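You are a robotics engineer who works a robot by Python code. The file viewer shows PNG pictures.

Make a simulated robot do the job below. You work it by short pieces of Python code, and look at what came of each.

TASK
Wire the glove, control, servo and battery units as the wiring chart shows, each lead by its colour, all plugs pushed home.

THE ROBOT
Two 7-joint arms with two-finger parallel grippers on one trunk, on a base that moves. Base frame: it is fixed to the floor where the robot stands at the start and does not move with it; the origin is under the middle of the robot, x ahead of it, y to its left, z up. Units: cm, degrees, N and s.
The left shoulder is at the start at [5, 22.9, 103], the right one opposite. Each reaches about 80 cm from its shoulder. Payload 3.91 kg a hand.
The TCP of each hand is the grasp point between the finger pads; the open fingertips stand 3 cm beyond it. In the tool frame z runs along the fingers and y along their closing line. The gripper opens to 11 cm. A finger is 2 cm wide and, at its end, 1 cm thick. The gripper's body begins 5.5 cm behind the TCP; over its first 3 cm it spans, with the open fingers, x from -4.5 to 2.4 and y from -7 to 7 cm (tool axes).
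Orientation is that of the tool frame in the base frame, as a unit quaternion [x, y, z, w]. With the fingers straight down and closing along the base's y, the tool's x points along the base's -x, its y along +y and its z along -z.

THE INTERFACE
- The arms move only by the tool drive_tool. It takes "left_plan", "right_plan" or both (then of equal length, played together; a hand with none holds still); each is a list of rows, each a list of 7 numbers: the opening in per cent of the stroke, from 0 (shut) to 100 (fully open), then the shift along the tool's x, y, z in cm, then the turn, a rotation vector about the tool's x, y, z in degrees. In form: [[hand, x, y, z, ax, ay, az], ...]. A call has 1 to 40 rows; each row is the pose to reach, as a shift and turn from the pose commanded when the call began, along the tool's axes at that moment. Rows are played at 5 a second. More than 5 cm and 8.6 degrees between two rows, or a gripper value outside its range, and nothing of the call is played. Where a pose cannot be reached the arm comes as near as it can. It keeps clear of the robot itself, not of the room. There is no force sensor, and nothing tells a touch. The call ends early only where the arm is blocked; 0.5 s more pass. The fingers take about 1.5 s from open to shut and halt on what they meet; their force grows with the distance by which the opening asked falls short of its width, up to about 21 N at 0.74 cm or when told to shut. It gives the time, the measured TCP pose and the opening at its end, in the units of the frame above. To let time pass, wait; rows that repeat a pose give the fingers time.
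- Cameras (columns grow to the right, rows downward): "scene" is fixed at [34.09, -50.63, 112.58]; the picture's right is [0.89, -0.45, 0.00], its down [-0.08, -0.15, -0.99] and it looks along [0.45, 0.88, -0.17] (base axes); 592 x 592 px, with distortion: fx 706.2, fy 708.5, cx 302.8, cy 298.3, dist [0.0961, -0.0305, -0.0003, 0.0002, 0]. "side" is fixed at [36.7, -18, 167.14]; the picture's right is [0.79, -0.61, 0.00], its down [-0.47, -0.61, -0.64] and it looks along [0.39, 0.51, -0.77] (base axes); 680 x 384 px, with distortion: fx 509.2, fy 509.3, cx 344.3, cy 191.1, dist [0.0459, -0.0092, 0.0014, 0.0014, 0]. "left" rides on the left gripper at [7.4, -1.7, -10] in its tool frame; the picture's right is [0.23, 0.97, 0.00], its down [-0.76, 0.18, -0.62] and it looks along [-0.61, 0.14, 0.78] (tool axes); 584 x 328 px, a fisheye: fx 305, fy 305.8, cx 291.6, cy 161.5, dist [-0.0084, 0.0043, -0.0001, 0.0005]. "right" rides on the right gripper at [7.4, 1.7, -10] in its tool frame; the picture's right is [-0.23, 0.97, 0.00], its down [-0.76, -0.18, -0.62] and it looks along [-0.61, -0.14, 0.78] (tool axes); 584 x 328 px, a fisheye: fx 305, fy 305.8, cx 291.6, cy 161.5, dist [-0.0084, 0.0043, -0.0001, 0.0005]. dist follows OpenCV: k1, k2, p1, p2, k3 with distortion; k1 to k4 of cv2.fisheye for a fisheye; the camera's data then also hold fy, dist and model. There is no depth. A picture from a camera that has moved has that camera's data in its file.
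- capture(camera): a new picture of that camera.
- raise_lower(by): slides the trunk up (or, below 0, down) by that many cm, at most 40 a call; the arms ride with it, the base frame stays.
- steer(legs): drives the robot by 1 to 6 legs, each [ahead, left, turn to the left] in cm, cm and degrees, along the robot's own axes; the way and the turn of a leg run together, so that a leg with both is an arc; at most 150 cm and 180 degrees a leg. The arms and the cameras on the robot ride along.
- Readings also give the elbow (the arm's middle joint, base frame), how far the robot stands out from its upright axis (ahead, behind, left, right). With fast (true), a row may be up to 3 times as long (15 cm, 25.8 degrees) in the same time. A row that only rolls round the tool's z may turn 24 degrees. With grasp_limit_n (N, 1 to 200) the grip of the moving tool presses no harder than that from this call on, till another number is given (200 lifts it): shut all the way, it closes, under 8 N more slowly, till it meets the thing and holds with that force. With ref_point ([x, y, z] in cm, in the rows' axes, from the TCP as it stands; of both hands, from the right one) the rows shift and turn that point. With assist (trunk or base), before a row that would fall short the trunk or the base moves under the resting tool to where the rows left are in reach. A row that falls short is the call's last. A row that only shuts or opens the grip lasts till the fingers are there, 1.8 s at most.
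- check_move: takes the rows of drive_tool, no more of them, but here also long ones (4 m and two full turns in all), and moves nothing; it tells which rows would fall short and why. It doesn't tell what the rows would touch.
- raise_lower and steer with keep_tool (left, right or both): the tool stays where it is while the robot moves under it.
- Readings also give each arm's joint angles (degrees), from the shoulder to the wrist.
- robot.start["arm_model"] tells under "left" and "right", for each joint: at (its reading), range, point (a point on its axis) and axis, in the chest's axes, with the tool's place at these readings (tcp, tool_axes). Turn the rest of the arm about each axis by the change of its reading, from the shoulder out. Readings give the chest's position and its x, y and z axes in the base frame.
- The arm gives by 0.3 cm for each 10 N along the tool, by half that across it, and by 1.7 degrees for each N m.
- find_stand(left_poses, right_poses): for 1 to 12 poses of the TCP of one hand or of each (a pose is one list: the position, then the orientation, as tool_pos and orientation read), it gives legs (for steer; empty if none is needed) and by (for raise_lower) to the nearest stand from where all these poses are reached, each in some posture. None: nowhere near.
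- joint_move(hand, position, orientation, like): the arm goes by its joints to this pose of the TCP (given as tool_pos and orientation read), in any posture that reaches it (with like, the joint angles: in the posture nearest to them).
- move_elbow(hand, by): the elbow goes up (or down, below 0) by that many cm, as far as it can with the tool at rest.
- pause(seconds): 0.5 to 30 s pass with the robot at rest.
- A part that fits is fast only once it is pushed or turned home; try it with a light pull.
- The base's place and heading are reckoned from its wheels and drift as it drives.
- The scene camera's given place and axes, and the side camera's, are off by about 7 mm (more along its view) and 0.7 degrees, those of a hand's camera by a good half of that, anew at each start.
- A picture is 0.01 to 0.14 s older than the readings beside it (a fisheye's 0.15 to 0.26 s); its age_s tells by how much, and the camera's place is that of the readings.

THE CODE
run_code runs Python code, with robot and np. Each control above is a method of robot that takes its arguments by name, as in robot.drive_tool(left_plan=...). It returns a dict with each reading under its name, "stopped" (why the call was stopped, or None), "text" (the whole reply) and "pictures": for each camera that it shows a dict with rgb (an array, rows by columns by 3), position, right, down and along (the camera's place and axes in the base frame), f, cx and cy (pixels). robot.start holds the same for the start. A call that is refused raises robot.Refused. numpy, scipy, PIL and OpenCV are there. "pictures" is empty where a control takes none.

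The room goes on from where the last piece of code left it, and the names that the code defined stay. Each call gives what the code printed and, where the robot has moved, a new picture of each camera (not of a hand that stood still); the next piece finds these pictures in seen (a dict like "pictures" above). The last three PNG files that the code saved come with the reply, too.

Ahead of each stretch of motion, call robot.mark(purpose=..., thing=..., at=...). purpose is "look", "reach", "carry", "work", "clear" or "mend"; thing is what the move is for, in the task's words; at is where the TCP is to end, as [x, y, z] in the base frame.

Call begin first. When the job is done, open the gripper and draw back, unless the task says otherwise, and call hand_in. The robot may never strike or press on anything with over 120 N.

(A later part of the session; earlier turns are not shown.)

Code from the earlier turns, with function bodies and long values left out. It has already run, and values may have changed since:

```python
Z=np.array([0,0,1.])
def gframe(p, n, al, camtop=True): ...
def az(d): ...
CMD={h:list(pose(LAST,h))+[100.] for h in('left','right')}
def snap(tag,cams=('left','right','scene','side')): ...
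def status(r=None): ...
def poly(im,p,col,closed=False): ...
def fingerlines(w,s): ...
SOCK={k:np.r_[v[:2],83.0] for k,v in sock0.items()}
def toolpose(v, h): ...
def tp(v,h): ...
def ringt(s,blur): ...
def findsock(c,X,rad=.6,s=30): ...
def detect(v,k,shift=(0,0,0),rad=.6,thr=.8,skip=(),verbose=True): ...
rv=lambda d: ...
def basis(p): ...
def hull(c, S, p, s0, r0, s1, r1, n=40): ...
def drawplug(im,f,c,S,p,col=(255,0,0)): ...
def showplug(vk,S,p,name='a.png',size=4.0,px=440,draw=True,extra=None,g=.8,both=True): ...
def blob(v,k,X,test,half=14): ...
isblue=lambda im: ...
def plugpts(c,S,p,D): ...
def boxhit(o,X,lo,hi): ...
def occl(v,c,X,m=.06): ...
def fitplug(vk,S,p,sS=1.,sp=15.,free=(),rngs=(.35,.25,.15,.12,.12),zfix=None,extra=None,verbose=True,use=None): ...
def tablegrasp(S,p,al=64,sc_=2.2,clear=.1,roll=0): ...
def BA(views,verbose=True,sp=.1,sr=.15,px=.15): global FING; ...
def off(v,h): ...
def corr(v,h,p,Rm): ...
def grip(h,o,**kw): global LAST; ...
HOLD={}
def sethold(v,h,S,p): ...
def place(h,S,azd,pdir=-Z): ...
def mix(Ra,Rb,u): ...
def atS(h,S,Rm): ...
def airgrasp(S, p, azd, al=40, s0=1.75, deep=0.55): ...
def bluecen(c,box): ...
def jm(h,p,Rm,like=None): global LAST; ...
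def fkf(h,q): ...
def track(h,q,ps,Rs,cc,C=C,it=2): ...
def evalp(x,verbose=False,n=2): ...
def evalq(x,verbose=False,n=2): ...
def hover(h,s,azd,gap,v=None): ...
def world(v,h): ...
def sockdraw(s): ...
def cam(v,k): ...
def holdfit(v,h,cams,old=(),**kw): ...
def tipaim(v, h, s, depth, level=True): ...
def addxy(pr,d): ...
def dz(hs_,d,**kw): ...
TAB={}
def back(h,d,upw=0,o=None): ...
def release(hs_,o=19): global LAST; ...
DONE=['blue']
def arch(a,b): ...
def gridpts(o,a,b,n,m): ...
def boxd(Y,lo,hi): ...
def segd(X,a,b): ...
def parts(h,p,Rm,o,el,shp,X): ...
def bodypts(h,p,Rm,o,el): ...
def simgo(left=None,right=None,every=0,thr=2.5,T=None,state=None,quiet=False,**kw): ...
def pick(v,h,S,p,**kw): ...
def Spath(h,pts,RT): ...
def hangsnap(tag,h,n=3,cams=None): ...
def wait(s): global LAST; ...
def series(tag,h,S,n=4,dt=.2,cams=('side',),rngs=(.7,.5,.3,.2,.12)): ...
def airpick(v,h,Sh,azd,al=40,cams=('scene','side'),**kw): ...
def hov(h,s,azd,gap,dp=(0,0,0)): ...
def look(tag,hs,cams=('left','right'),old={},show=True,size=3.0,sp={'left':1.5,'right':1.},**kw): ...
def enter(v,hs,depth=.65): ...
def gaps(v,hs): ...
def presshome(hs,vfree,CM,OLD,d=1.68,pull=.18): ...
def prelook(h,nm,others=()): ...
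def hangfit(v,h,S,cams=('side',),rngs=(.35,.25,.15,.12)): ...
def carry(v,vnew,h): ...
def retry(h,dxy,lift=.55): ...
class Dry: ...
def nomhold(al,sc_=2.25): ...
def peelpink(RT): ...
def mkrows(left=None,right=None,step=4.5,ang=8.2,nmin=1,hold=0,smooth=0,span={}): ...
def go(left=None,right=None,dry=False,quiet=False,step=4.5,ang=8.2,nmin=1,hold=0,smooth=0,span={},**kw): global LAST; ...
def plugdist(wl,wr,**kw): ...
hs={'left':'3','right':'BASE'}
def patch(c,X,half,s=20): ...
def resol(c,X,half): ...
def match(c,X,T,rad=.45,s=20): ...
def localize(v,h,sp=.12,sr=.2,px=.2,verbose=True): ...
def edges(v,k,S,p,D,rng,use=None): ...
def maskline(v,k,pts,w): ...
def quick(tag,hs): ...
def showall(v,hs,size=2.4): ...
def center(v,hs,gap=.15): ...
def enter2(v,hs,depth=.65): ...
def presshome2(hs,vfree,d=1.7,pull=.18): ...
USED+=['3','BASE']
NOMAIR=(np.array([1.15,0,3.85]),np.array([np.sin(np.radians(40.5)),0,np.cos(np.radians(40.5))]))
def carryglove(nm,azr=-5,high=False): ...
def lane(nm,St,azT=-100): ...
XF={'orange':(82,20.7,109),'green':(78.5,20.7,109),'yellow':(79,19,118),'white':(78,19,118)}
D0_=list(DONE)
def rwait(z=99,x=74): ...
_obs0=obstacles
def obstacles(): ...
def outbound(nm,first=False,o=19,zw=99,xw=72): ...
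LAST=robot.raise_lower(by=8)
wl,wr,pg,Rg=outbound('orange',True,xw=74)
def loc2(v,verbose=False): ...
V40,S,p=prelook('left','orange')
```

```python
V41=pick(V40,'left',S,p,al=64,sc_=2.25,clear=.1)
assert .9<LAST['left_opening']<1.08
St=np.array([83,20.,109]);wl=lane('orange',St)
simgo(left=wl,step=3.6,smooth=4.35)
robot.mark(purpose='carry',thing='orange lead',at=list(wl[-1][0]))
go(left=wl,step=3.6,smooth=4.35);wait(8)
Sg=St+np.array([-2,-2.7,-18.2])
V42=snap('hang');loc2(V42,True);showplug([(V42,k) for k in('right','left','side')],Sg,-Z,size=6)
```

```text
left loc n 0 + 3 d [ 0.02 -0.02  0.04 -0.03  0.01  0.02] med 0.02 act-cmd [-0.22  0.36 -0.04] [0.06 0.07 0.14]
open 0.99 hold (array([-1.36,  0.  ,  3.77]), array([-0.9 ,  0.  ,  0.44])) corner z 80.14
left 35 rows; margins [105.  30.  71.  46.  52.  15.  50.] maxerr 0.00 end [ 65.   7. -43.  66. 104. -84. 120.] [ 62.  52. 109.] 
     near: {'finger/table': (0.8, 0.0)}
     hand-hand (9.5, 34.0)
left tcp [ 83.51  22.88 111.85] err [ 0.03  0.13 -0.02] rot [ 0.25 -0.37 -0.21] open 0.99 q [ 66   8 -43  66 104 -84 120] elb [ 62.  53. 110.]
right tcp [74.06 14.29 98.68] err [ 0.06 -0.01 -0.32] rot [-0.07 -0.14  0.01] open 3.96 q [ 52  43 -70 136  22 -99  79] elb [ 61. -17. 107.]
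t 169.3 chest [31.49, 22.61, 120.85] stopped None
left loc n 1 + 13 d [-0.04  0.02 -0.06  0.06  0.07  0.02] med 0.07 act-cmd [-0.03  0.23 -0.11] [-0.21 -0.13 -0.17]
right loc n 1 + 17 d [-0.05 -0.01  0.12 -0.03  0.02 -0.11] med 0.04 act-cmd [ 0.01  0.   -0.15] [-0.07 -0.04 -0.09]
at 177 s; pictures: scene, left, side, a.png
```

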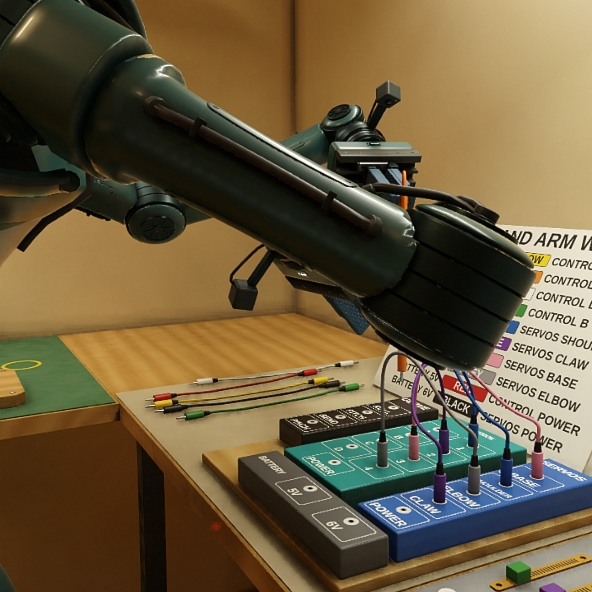

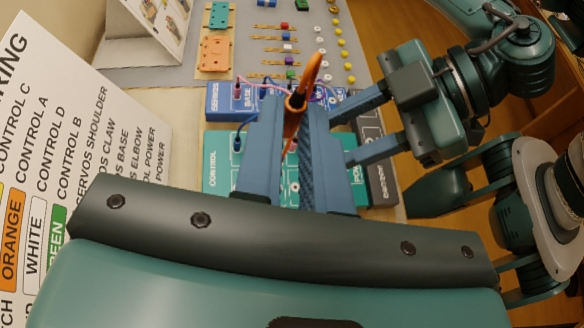

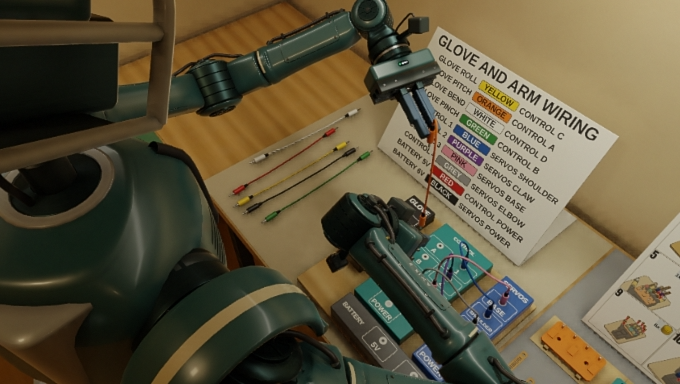

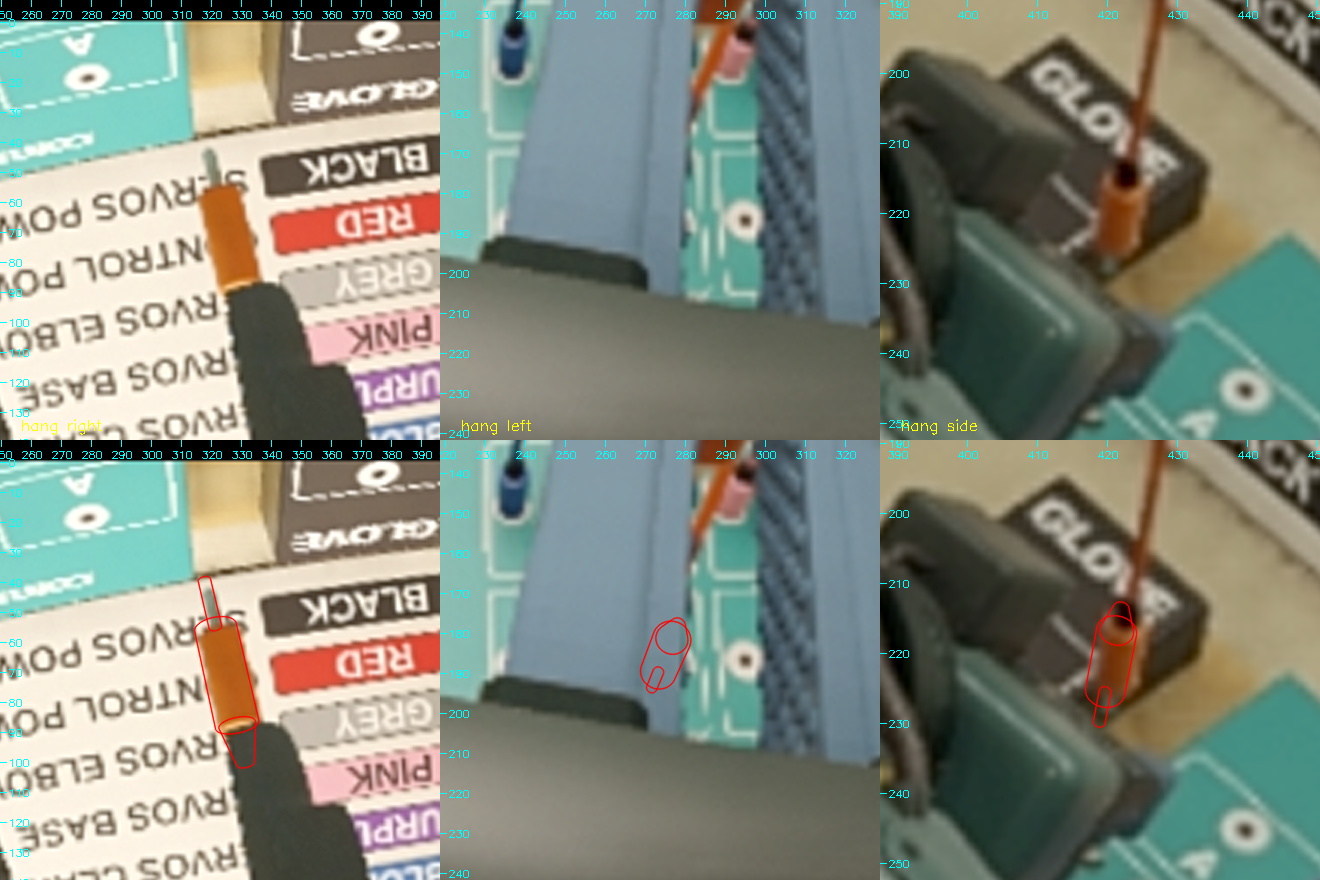

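```python
def airpick(v,h,Sh,azd,al=40,cams=('scene','side'),pre=3.5,fit=True,**kw):
    pa,Ra=airgrasp(Sh,-Z,azd,al,**kw);pc,Rc_=corr(v,h,pa,Ra)
    w_={h:[(pc-pre*az(azd)+.3*Z,Rc_,36),(pc,Rc_,27)]};simgo(**w_,step=2.2,thr=2);go(**w_,step=2.2,quiet=True);grip(h,0);print('open',LAST[h+'_opening'])
    w=snap('air grip');loc2(w,True)
    t,Rm=tp(w,h);St=Rm.T@(Sh-t);St[1]=0;pt=Rm.T@-Z;pt[1]=0;HOLD[h]=(St,pt/np.linalg.norm(pt));print('expected',HOLD[h])
    S,p=world(w,h)
    if cams: S,p=holdfit(w,h,(h,)+tuple(cams),sS=.2,sp=1.5,rngs=(.3,.2,.12,.1))
    showplug([(w,k) for k in(h,'scene','side')],S,p,size=3.5);return w
Sh=hangfit(V42,'right',Sg+np.array([.3,0,.1]),cams=('side','scene'))
showplug([(V42,k) for k in('right','side','scene')],Sh,-Z,'b.png',size=3.5,both=False)
robot.mark(purpose='reach',thing='orange lead, second plug',at=list(airgrasp(Sh,-Z,0)[0]))
V43=airpick(V42,'right',Sh,0,cams=())
```

```text
S [81.41 17.4  90.81] p [-0.015, -0.008, -1.0] sd [0.02 0.01 0.02 0.45 0.8 ] n [37, 51, 44] med 0.3 {}
right 7 rows; margins [116.  57.  74.   8. 141.  15.  90.] maxerr 0.00 end [ 52.  34. -72. 118.  20. -94.  79.] [ 63. -12. 105.] 
     near: {}
     hand-hand (6.3, 7.0)
open 0.99
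left loc n 0 + 12 d [-0.03  0.02 -0.04  0.07  0.06 -0.01] med 0.06 act-cmd [-0.02  0.24 -0.09] [-0.2  -0.14 -0.2 ]
right loc n 1 + 22 d [-0.07  0.01 -0.04  0.01 -0.04 -0.01] med 0.04 act-cmd [-0.1  -0.22 -0.11] [ 0.06 -0.09  0.06]
expected (array([1.07, 0.  , 3.89]), array([0.64, 0.  , 0.77]))
at 180 s; pictures: scene, right, side, b.png, a.png
```

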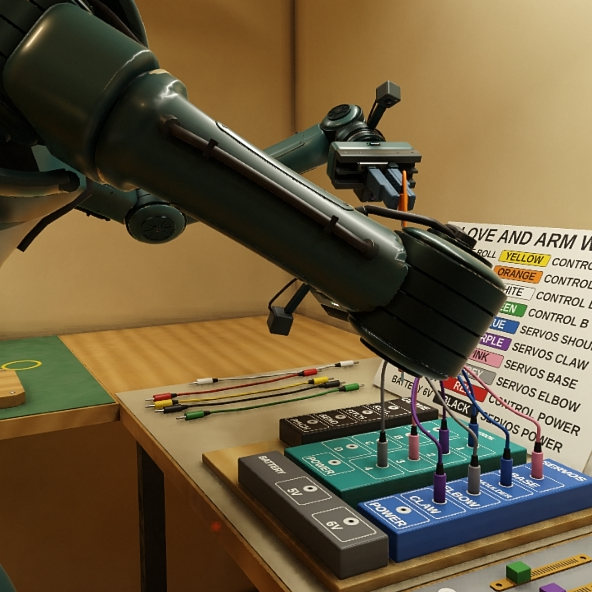

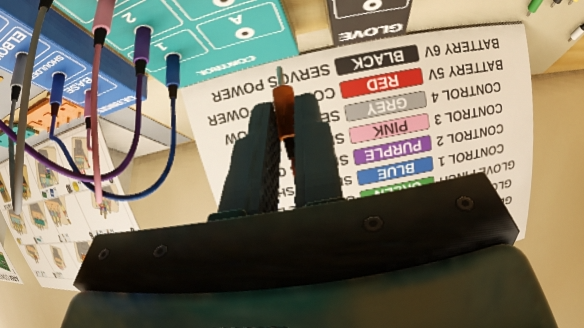

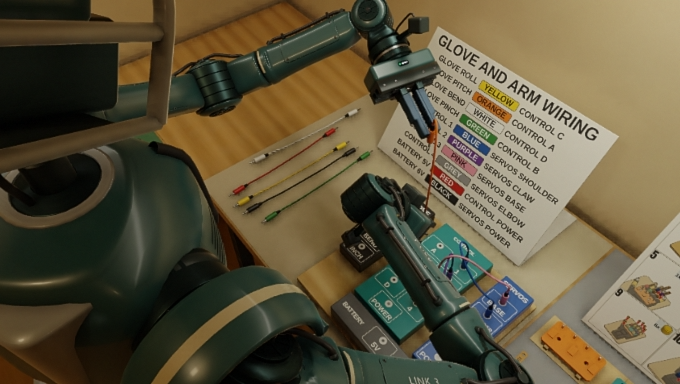

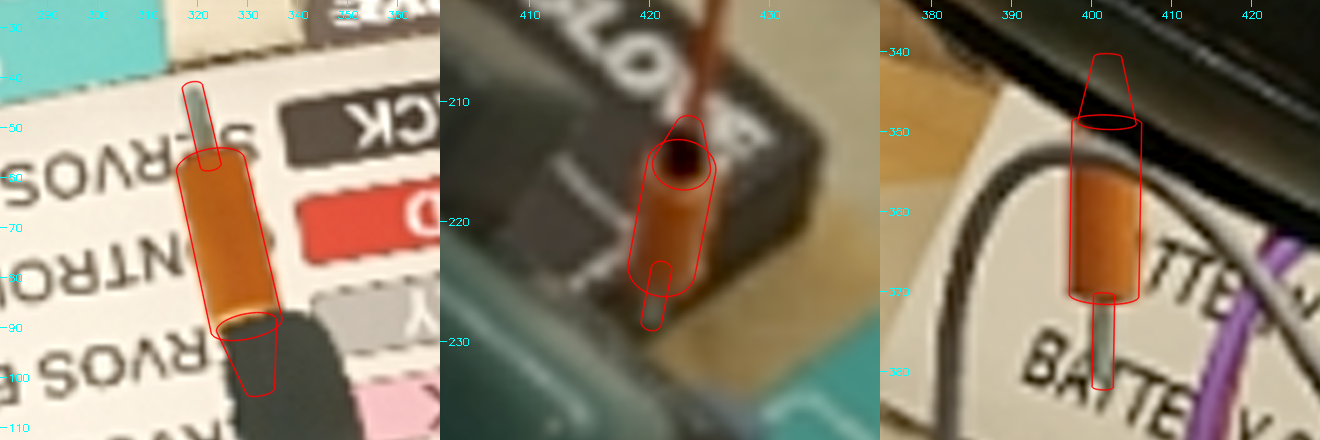

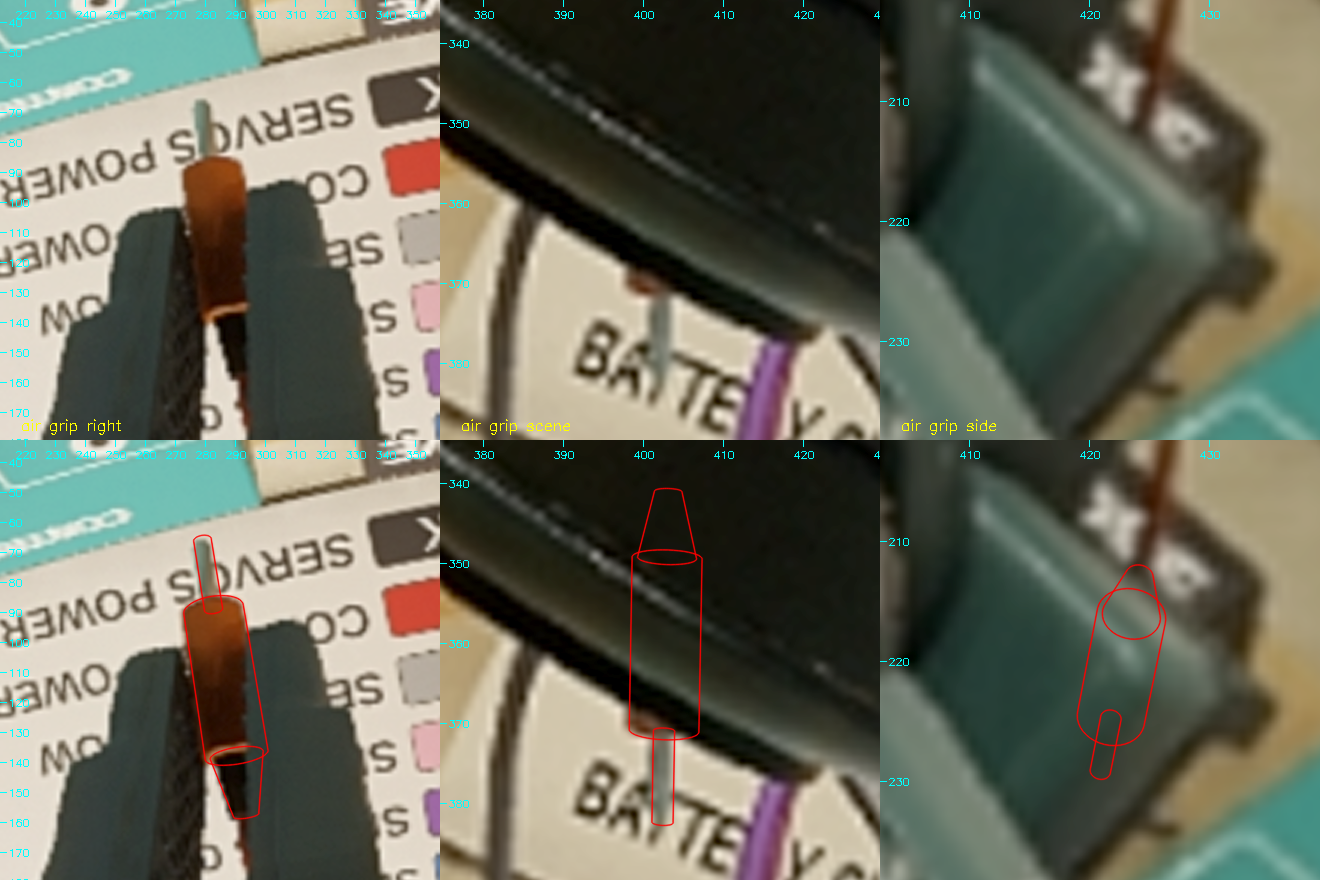

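```python
import inspect
H0={h:HOLD[h] for h in HOLD}
wl,wr=carryglove('orange')
print(simgo(wl,wr,step=3.2,hold=1))
print(plugdist(wl,wr))
```

```text
left 10 rows; margins [104.  31. 102.  63.  60.  32.  51.] maxerr 0.00 end [ 40.  15. -45.  67.  98. -68. 101.] [53. 55. 99.] 
     near: {}
right 10 rows; margins [114.  57.  74.  26. 144.  21.  90.] maxerr 0.00 end [ 48.  35. -73. 109.  16. -85.  81.] [ 62. -13. 104.] 
     near: {'palm/pink': (1.8, 10.0), 'palm/purple': (2.4, 10.0)}
     hand-hand (3.1, 7.5)
{'left': array([ 39.81,  14.63, -45.23,  67.18,  97.94, -67.93, 101.46]), 'right': array([ 48.42,  35.04, -72.59, 108.53,  16.43, -85.44,  80.95])}
plug distance [18.3, 17.4, 16.1, 15.1, 13.9, 12.3, 10.8, 10.2, 10.1]
None
at 180 s; pictures: none, as the robot has not moved
```

```python
robot.mark(purpose='carry',thing='orange lead, to PITCH and A',at=[float(x) for x in wl[-1][0]])
go(wl,wr,step=3.2,hold=1)
hs={'left':'PITCH','right':'A'}
CM={'left':('left','right'),'right':('right',)};OLD={'right':[(V43,'scene')]}
print(V43.get('use_scene'))
V44=look('hover',hs,CM,OLD)
```

```text
left tcp [80.57 27.   88.7 ] err [-0.07  0.36  0.07] rot [0.06 0.22 0.05] open 0.99 q [ 40  15 -45  67  98 -68 102] elb [53. 56. 98.]
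right tcp [83.27 14.78 89.49] err [0.12 0.   0.07] rot [-0.11 -0.47  0.21] open 0.99 q [ 49  35 -73 109  16 -85  81] elb [ 62. -13. 104.]
t 182.8 chest [31.49, 22.62, 120.82] stopped None
None
left loc n 6 + 25 d [ 0.03  0.   -0.04 -0.16  0.07 -0.08] med 0.05 act-cmd [-0.03  0.44  0.05] [-0.12  0.32 -0.12]
right loc n 2 + 19 d [-0.05  0.    0.03  0.02 -0.05  0.01] med 0.06 act-cmd [ 0.04 -0.07  0.08] [-0.03 -0.45  0.24]
S [80.57 24.24 85.91] p [-0.003, 0.001, -1.0] sd [0.02 0.02 0.01 0.41 0.33] n [18, 27] med 0.32 {}
left hold S [-1.25  0.02  3.76] p [-0.9  -0.    0.44] alpha 64.1
    left PITCH tip-sock [-0.07  0.39  0.56] shoulder gap 1.96
S [84.81 14.55 85.91] p [0.004, -0.005, -1.0] sd [0.03 0.01 0.02 0.37 0.55] n [24, 19] med 0.21 {}
right hold S [ 1.09 -0.02  3.79] p [ 0.65 -0.01  0.76] alpha 40.3
    right A tip-sock [-0.01 -0.08  0.55] shoulder gap 1.95
at 183 s; pictures: scene, right, left, side, a.png, b.png
```

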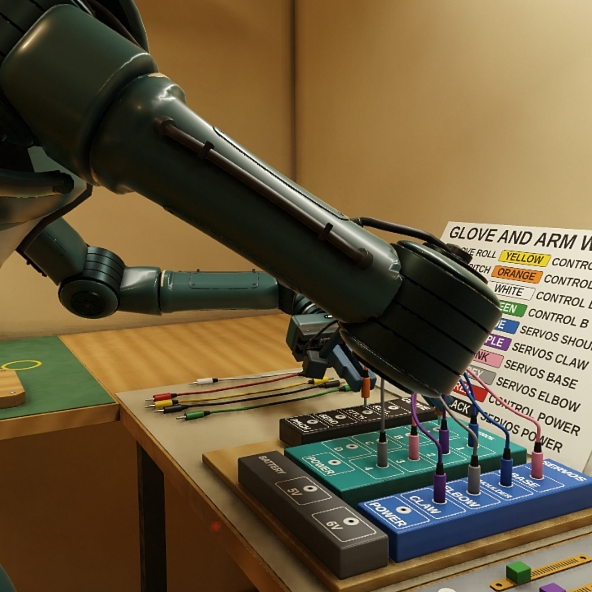

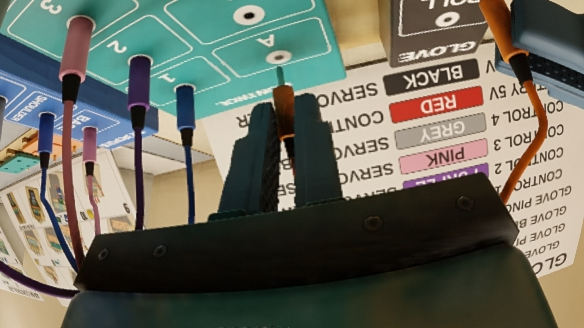

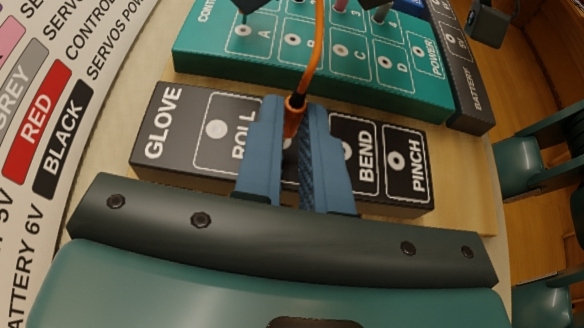

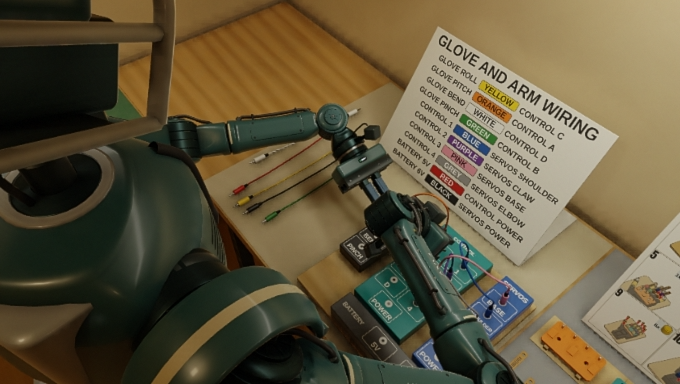

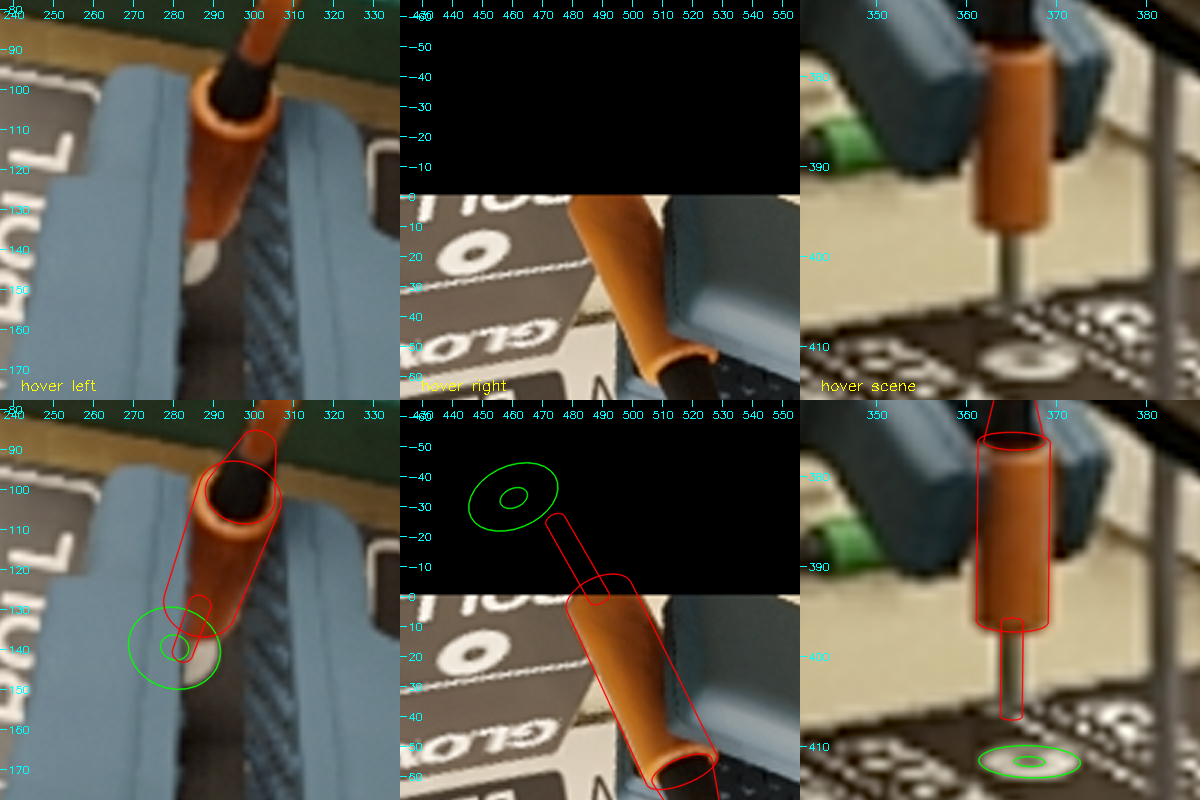

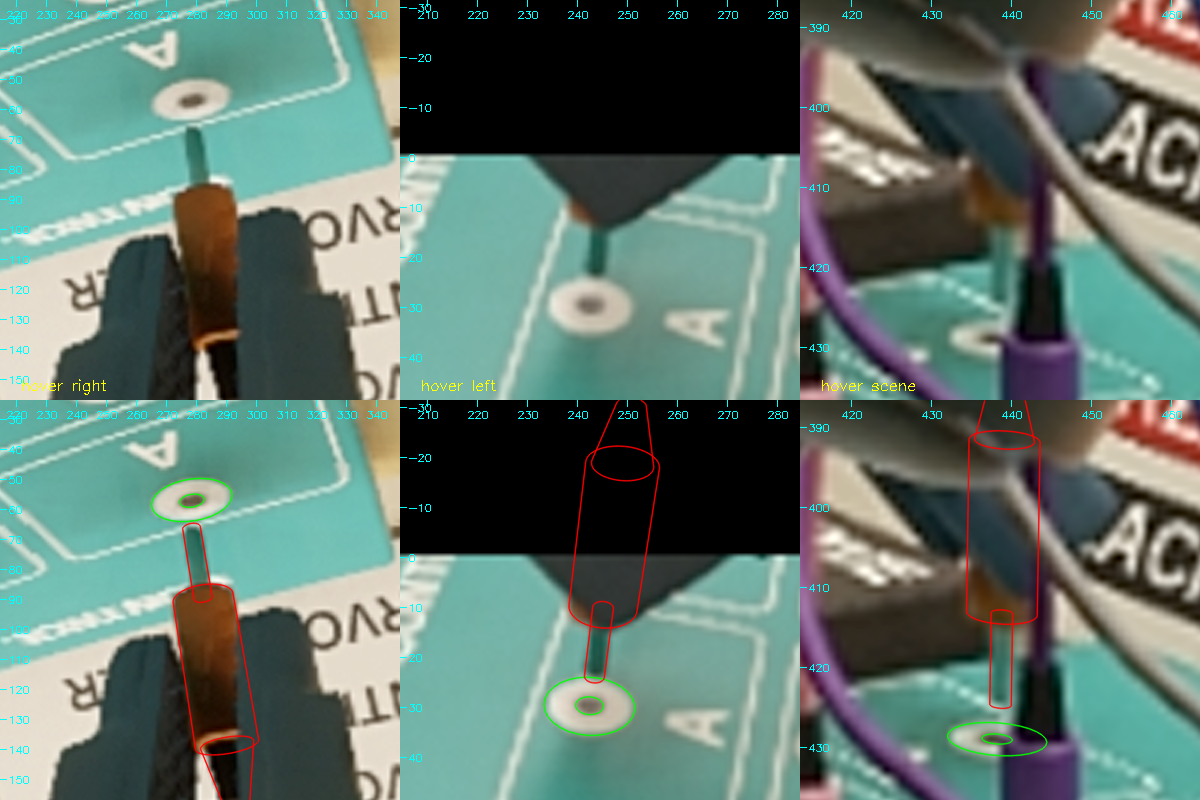

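```python
for cams in (('left','scene'),('left','right','scene'),('scene','right'),('left',)):
    HOLD['left']=H0['left']
    S,p=holdfit(V44,'left',cams,sp=.7);print(cams,'tip-sock',S+1.4*p-SOCK['PITCH'])
print(LAST['text'])
```

```text
S [80.57 24.23 85.87] p [-0.005, 0.005, -1.0] sd [0.02 0.03 0.02 0.54 0.32] n [18, 45] med 0.18 {}
left hold S [-1.28  0.01  3.79] p [-0.9  -0.    0.43] alpha 64.3
('left', 'scene') tip-sock [-0.07  0.38  0.52]
S [80.57 24.23 85.9 ] p [-0.008, 0.001, -1.0] sd [0.01 0.02 0.01 0.39 0.3 ] n [19, 27, 45] med 0.26 {}
left hold S [-1.25  0.02  3.77] p [-0.9   0.    0.44] alpha 64.1
('left', 'right', 'scene') tip-sock [-0.08  0.38  0.55]
S [80.57 24.23 85.89] p [-0.012, -0.001, -1.0] sd [0.03 0.02 0.02 0.45 0.42] n [44, 27] med 0.22 {}
left hold S [-1.26  0.01  3.78] p [-0.9   0.01  0.44] alpha 64.0
('scene', 'right') tip-sock [-0.08  0.38  0.54]
S [80.58 24.32 85.99] p [-0.002, 0.007, -1.0] sd [0.03 0.11 0.16 0.6  0.36] n [18] med 0.24 {}
left hold S [-1.22  0.01  3.65] p [-0.9  -0.    0.43] alpha 64.5
('left',) tip-sock [-0.06  0.48  0.63]
time_s: 182.8
left_tool_pos: [80.57, 27.0, 88.7]
left_orientation: [0.601, -0.599, 0.373, 0.375]
left_opening: 0.99
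left_joint angles: [39.9, 15.3, -45.3, 67.4, 98.4, -68.3, 101.6]
left_elbow: [52.53, 56.03, 98.46]
right_tool_pos: [83.27, 14.78, 89.49]
right_orientation: [0.039, 0.937, -0.015, 0.346]
right_opening: 0.99
right_joint angles: [48.9, 35.3, -73.2, 108.6, 16.3, -85.0, 81.2]
right_elbow: [61.68, -12.79, 104.13]
left joints allow a turn about the tool's z of: [270.0, -70.0]
right joints allow a turn about the tool's z of: [140.0, -300.0]
trunk travel left (down, up): [-43.0, 7.3]
robot x, y, heading: [31.65, 22.39, 7.7]
stands out: [56.2, 29.5, 37.1, 45.8]
chest position: [31.49, 22.62, 120.82]
chest axes: [[0.9912, 0.1327, 0.0], [-0.1327, 0.9912, 0.0], [0.0, 0.0, 1.0]]
at 183 s; pictures: none, as the robot has not moved
```

```python
HOLD['left']=H0['left'];S,p=holdfit(V44,'left',('left','right','scene'),sp=.7)
robot.mark(purpose='work',thing='orange lead: plugs into PITCH and A',at=[80.64,26.6,86.8])
V45=center(V44,hs);showall(V45,hs,2)
```

```text
S [80.57 24.23 85.9 ] p [-0.008, 0.001, -1.0] sd [0.01 0.02 0.01 0.39 0.3 ] n [19, 27, 45] med 0.26 {}
left hold S [-1.25  0.02  3.77] p [-0.9   0.    0.44] alpha 64.1
centred left PITCH tip-sock [-0.08  0.1   0.11] act-cmd [-0.11  0.54  0.  ]
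centred right A tip-sock [0.03 0.06 0.21] act-cmd [ 0.09 -0.01  0.15]
at 184 s; pictures: scene, right, left, side, a.png, b.png
```

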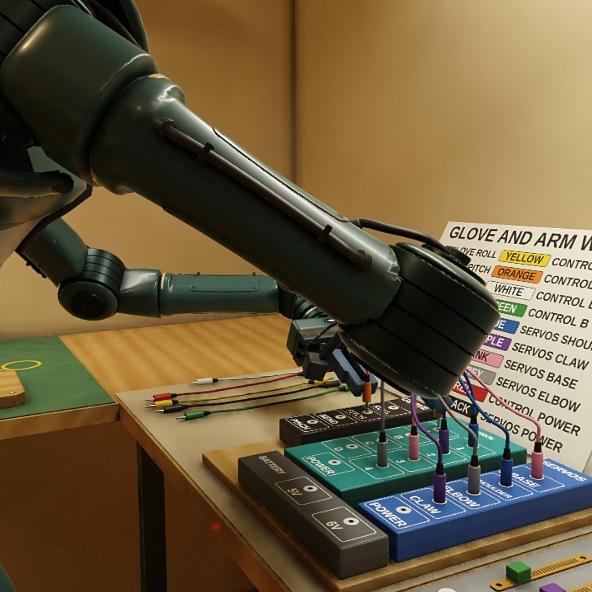

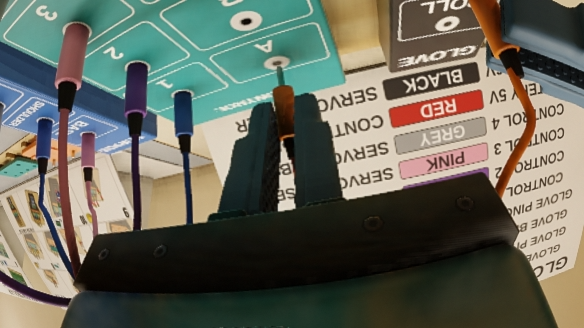

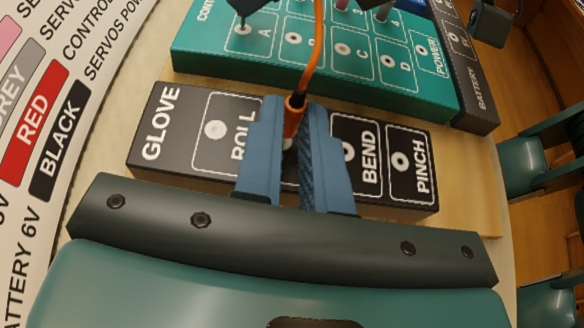

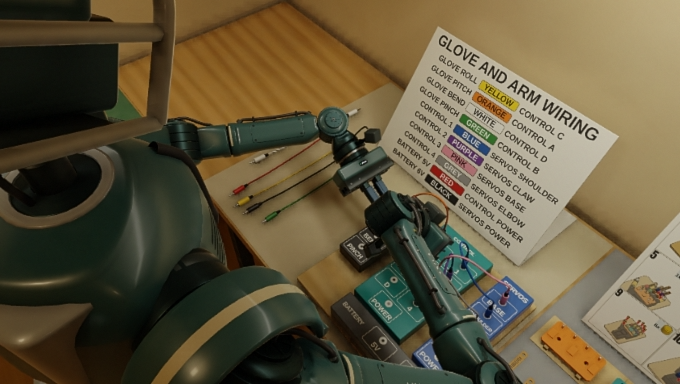

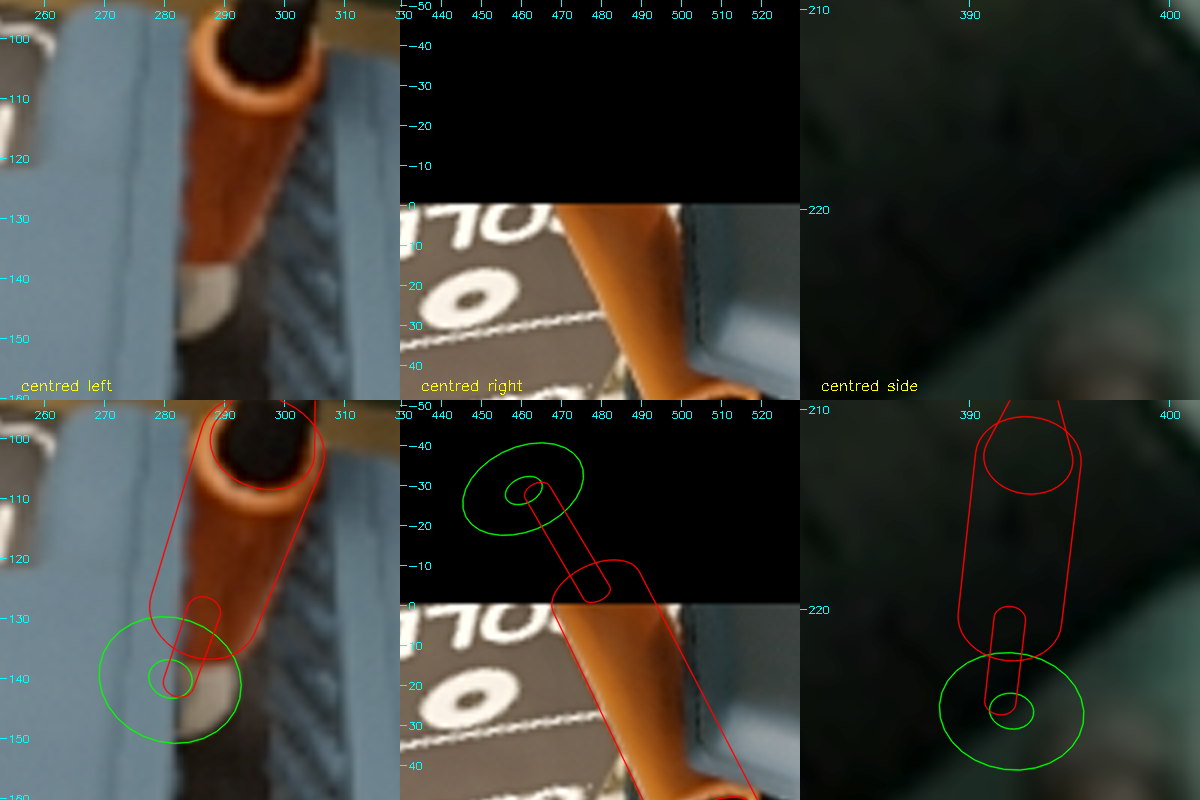

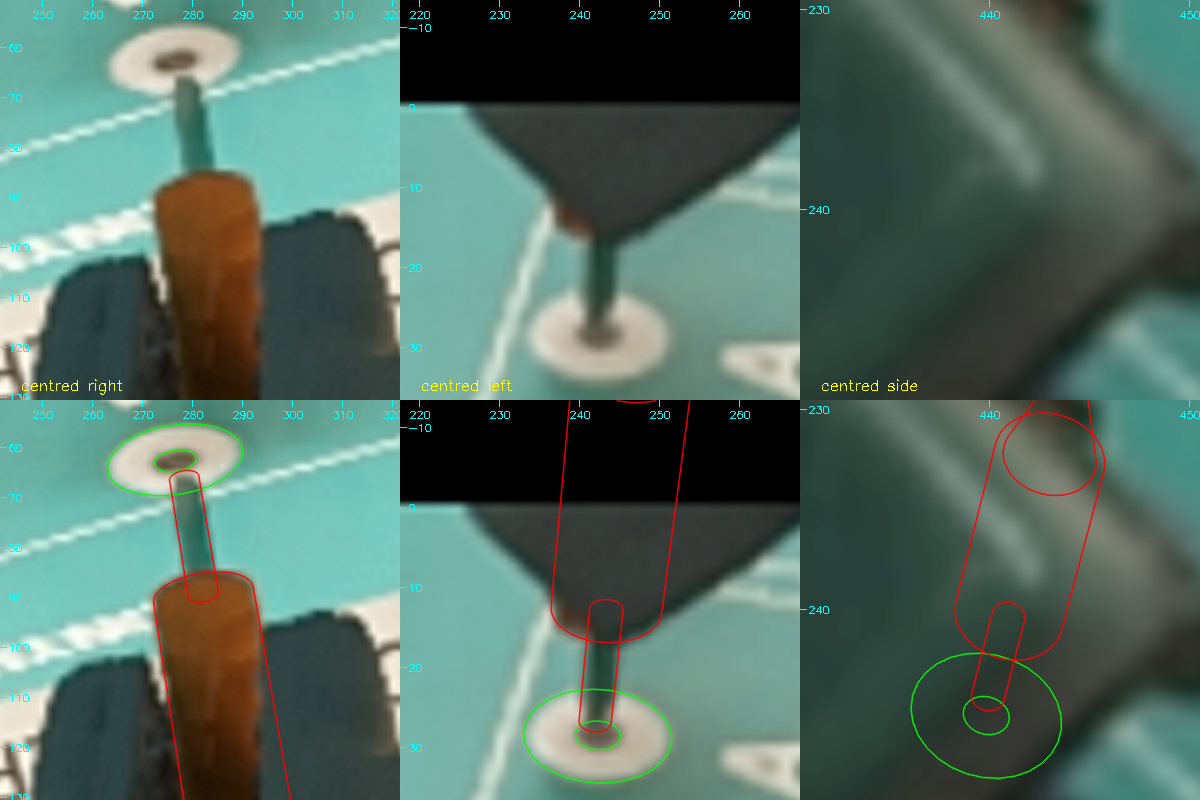

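```python
status()
p,Rm,o=CMD['left'];simgo([(p,Rm,0)],[(CMD['right'][0],CMD['right'][1],0)],nmin=2,thr=8)
for cams in (('left','scene'),):
    S,p_,_=fitplug([(V45,k) for k in cams],*world(V45,'left'),sS=.25,sp=.7,rngs=(.25,.15,.12,.1));print(S+1.4*p_-SOCK['PITCH'])
showplug([(V45,'scene'),(V45,'left')],S+.9*p_,p_,'a.png',size=2,px=400,draw=False,extra=lambda im,f,c:(sockdraw('PITCH')(im,f,c),drawplug(im,f,c,S,p_)))
from PIL import Image
Image.fromarray(V45['side']['rgb'][80:300,280:500]).resize((880,880),Image.BICUBIC).save('b.png')
```

```text
left tcp [80.54 26.46 88.15] err [-0.14  0.2  -0.08] rot [-0.06  0.29  0.02] open 0.99 q [ 40  15 -45  67  98 -68 100] elb [53. 55. 98.]
right tcp [83.21 14.73 89.13] err [ 0.03 -0.1   0.11] rot [-0.   -0.19  0.22] open 0.99 q [ 49  35 -73 108  16 -85  81] elb [ 62. -13. 104.]
t 183.5 chest [31.49, 22.61, 120.82] stopped None
left 2 rows; margins [106.  37. 101.  64.  66.  48.  71.] maxerr 0.00 end [ 40.  14. -46.  66.  98. -67. 101.] [53. 55. 98.] 
     near: {'finger/units': (2.1, 2.0), 'palm/units': (6.9, 0.0), 'finger/table': (7.0, 2.0), 'palm/table': (6.7, 2.0)}
right 2 rows; margins [114.  58.  74.  36. 147.  30.  91.] maxerr 0.00 end [ 48.  35. -73. 108.  17. -85.  81.] [ 62. -13. 104.] 
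     near: {'finger/units': (2.2, 2.0), 'palm/units': (7.7, 0.0), 'cam/units': (5.7, 0.0), 'finger/blue': (4.1, 2.0), 'palm/blue': (4.1, 2.0), 'finger/purple': (4.4, 0.0), 'palm/purple': (2.2, 0.0), 'wrist/purple': (7.2, 2.0), 'forearm/purple': (7.9, 2.0), 'finger/grey': (7.7, 0.0), 'palm/grey': (3.2, 0.0), 'wrist/grey': (6.0, 2.0), 'forearm/grey': (5.7, 2.0), 'finger/pink': (5.5, 0.0), 'palm/pink': (1.8, 2.0), 'wrist/pink': (6.7, 2.0)}
     hand-hand (4.6, 0.0)
S [80.55 23.9  85.39] p [-0.002, -0.001, -1.0] sd [0.02 0.03 0.02 0.56 0.37] n [18, 45] med 0.14 {}
[-0.09  0.05  0.04]
at 184 s; pictures: a.png, b.png
```

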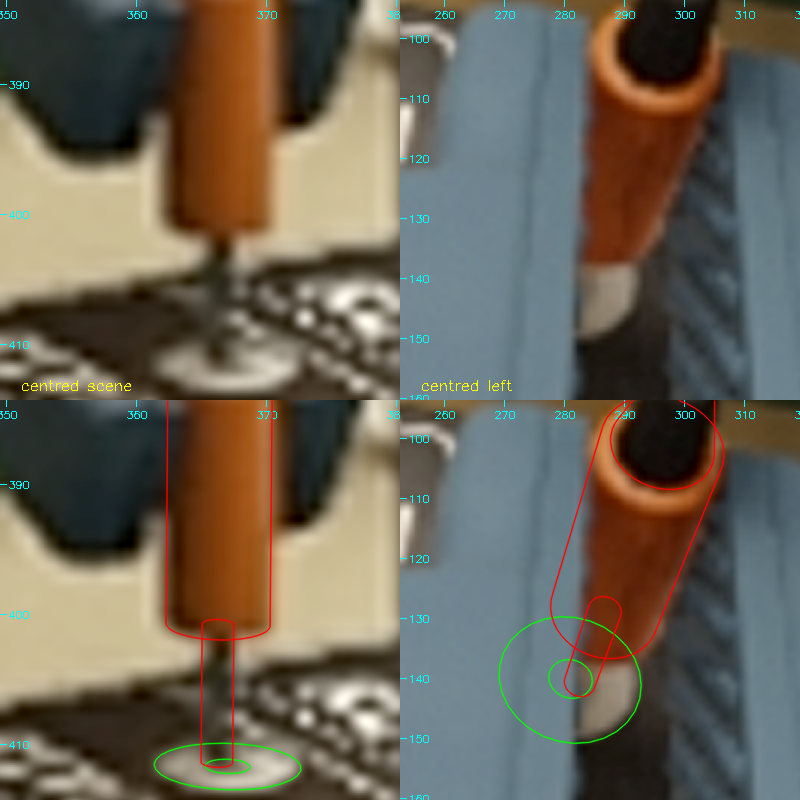

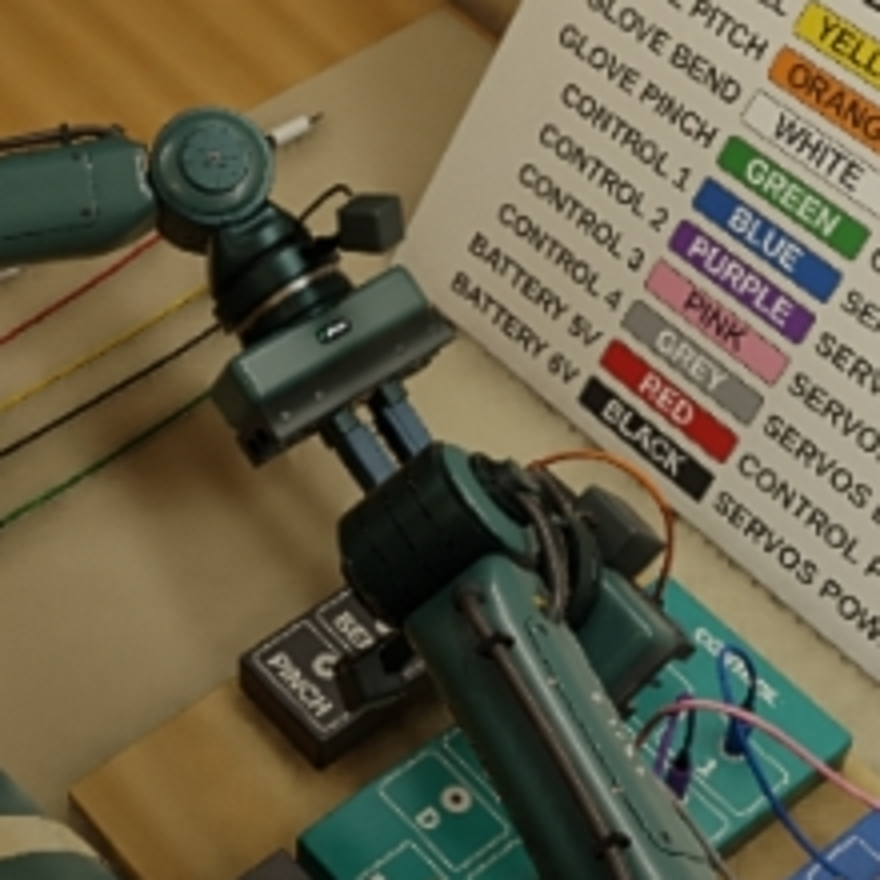

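```python
V46=enter2(V45,hs);status()
for (h,s),nm in zip(hs.items(),('a.png','b.png')):
    S,p=world(V46,h);showplug([(V46,k) for k in(h,'right' if h=='left' else 'left','scene')],S+.9*p,p,nm,size=2,px=400,draw=False,extra=lambda im,f,c:(sockdraw(s)(im,f,c),drawplug(im,f,c,S,p)))
```

```text
entered left PITCH tip-sock [-0.03 -0.14 -0.32] act-cmd [-0.16  0.42  0.33]
entered right A tip-sock [-0.01  0.   -0.63] act-cmd [ 0.05 -0.01  0.16]
left tcp [80.67 26.61 87.72] err [-0.09  0.44  0.25] rot [-0.11  0.02 -0.1 ] open 0.99 q [ 39  14 -45  66  98 -68  99] elb [53. 55. 98.]
right tcp [83.25 14.87 88.26] err [0.1  0.09 0.1 ] rot [ 0.05 -0.56  0.37] open 0.99 q [ 48  35 -74 107  15 -83  82] elb [ 62. -13. 104.]
t 184.8 chest [31.48, 22.63, 120.81] stopped None
at 185 s; pictures: scene, right, left, side, a.png, b.png
```

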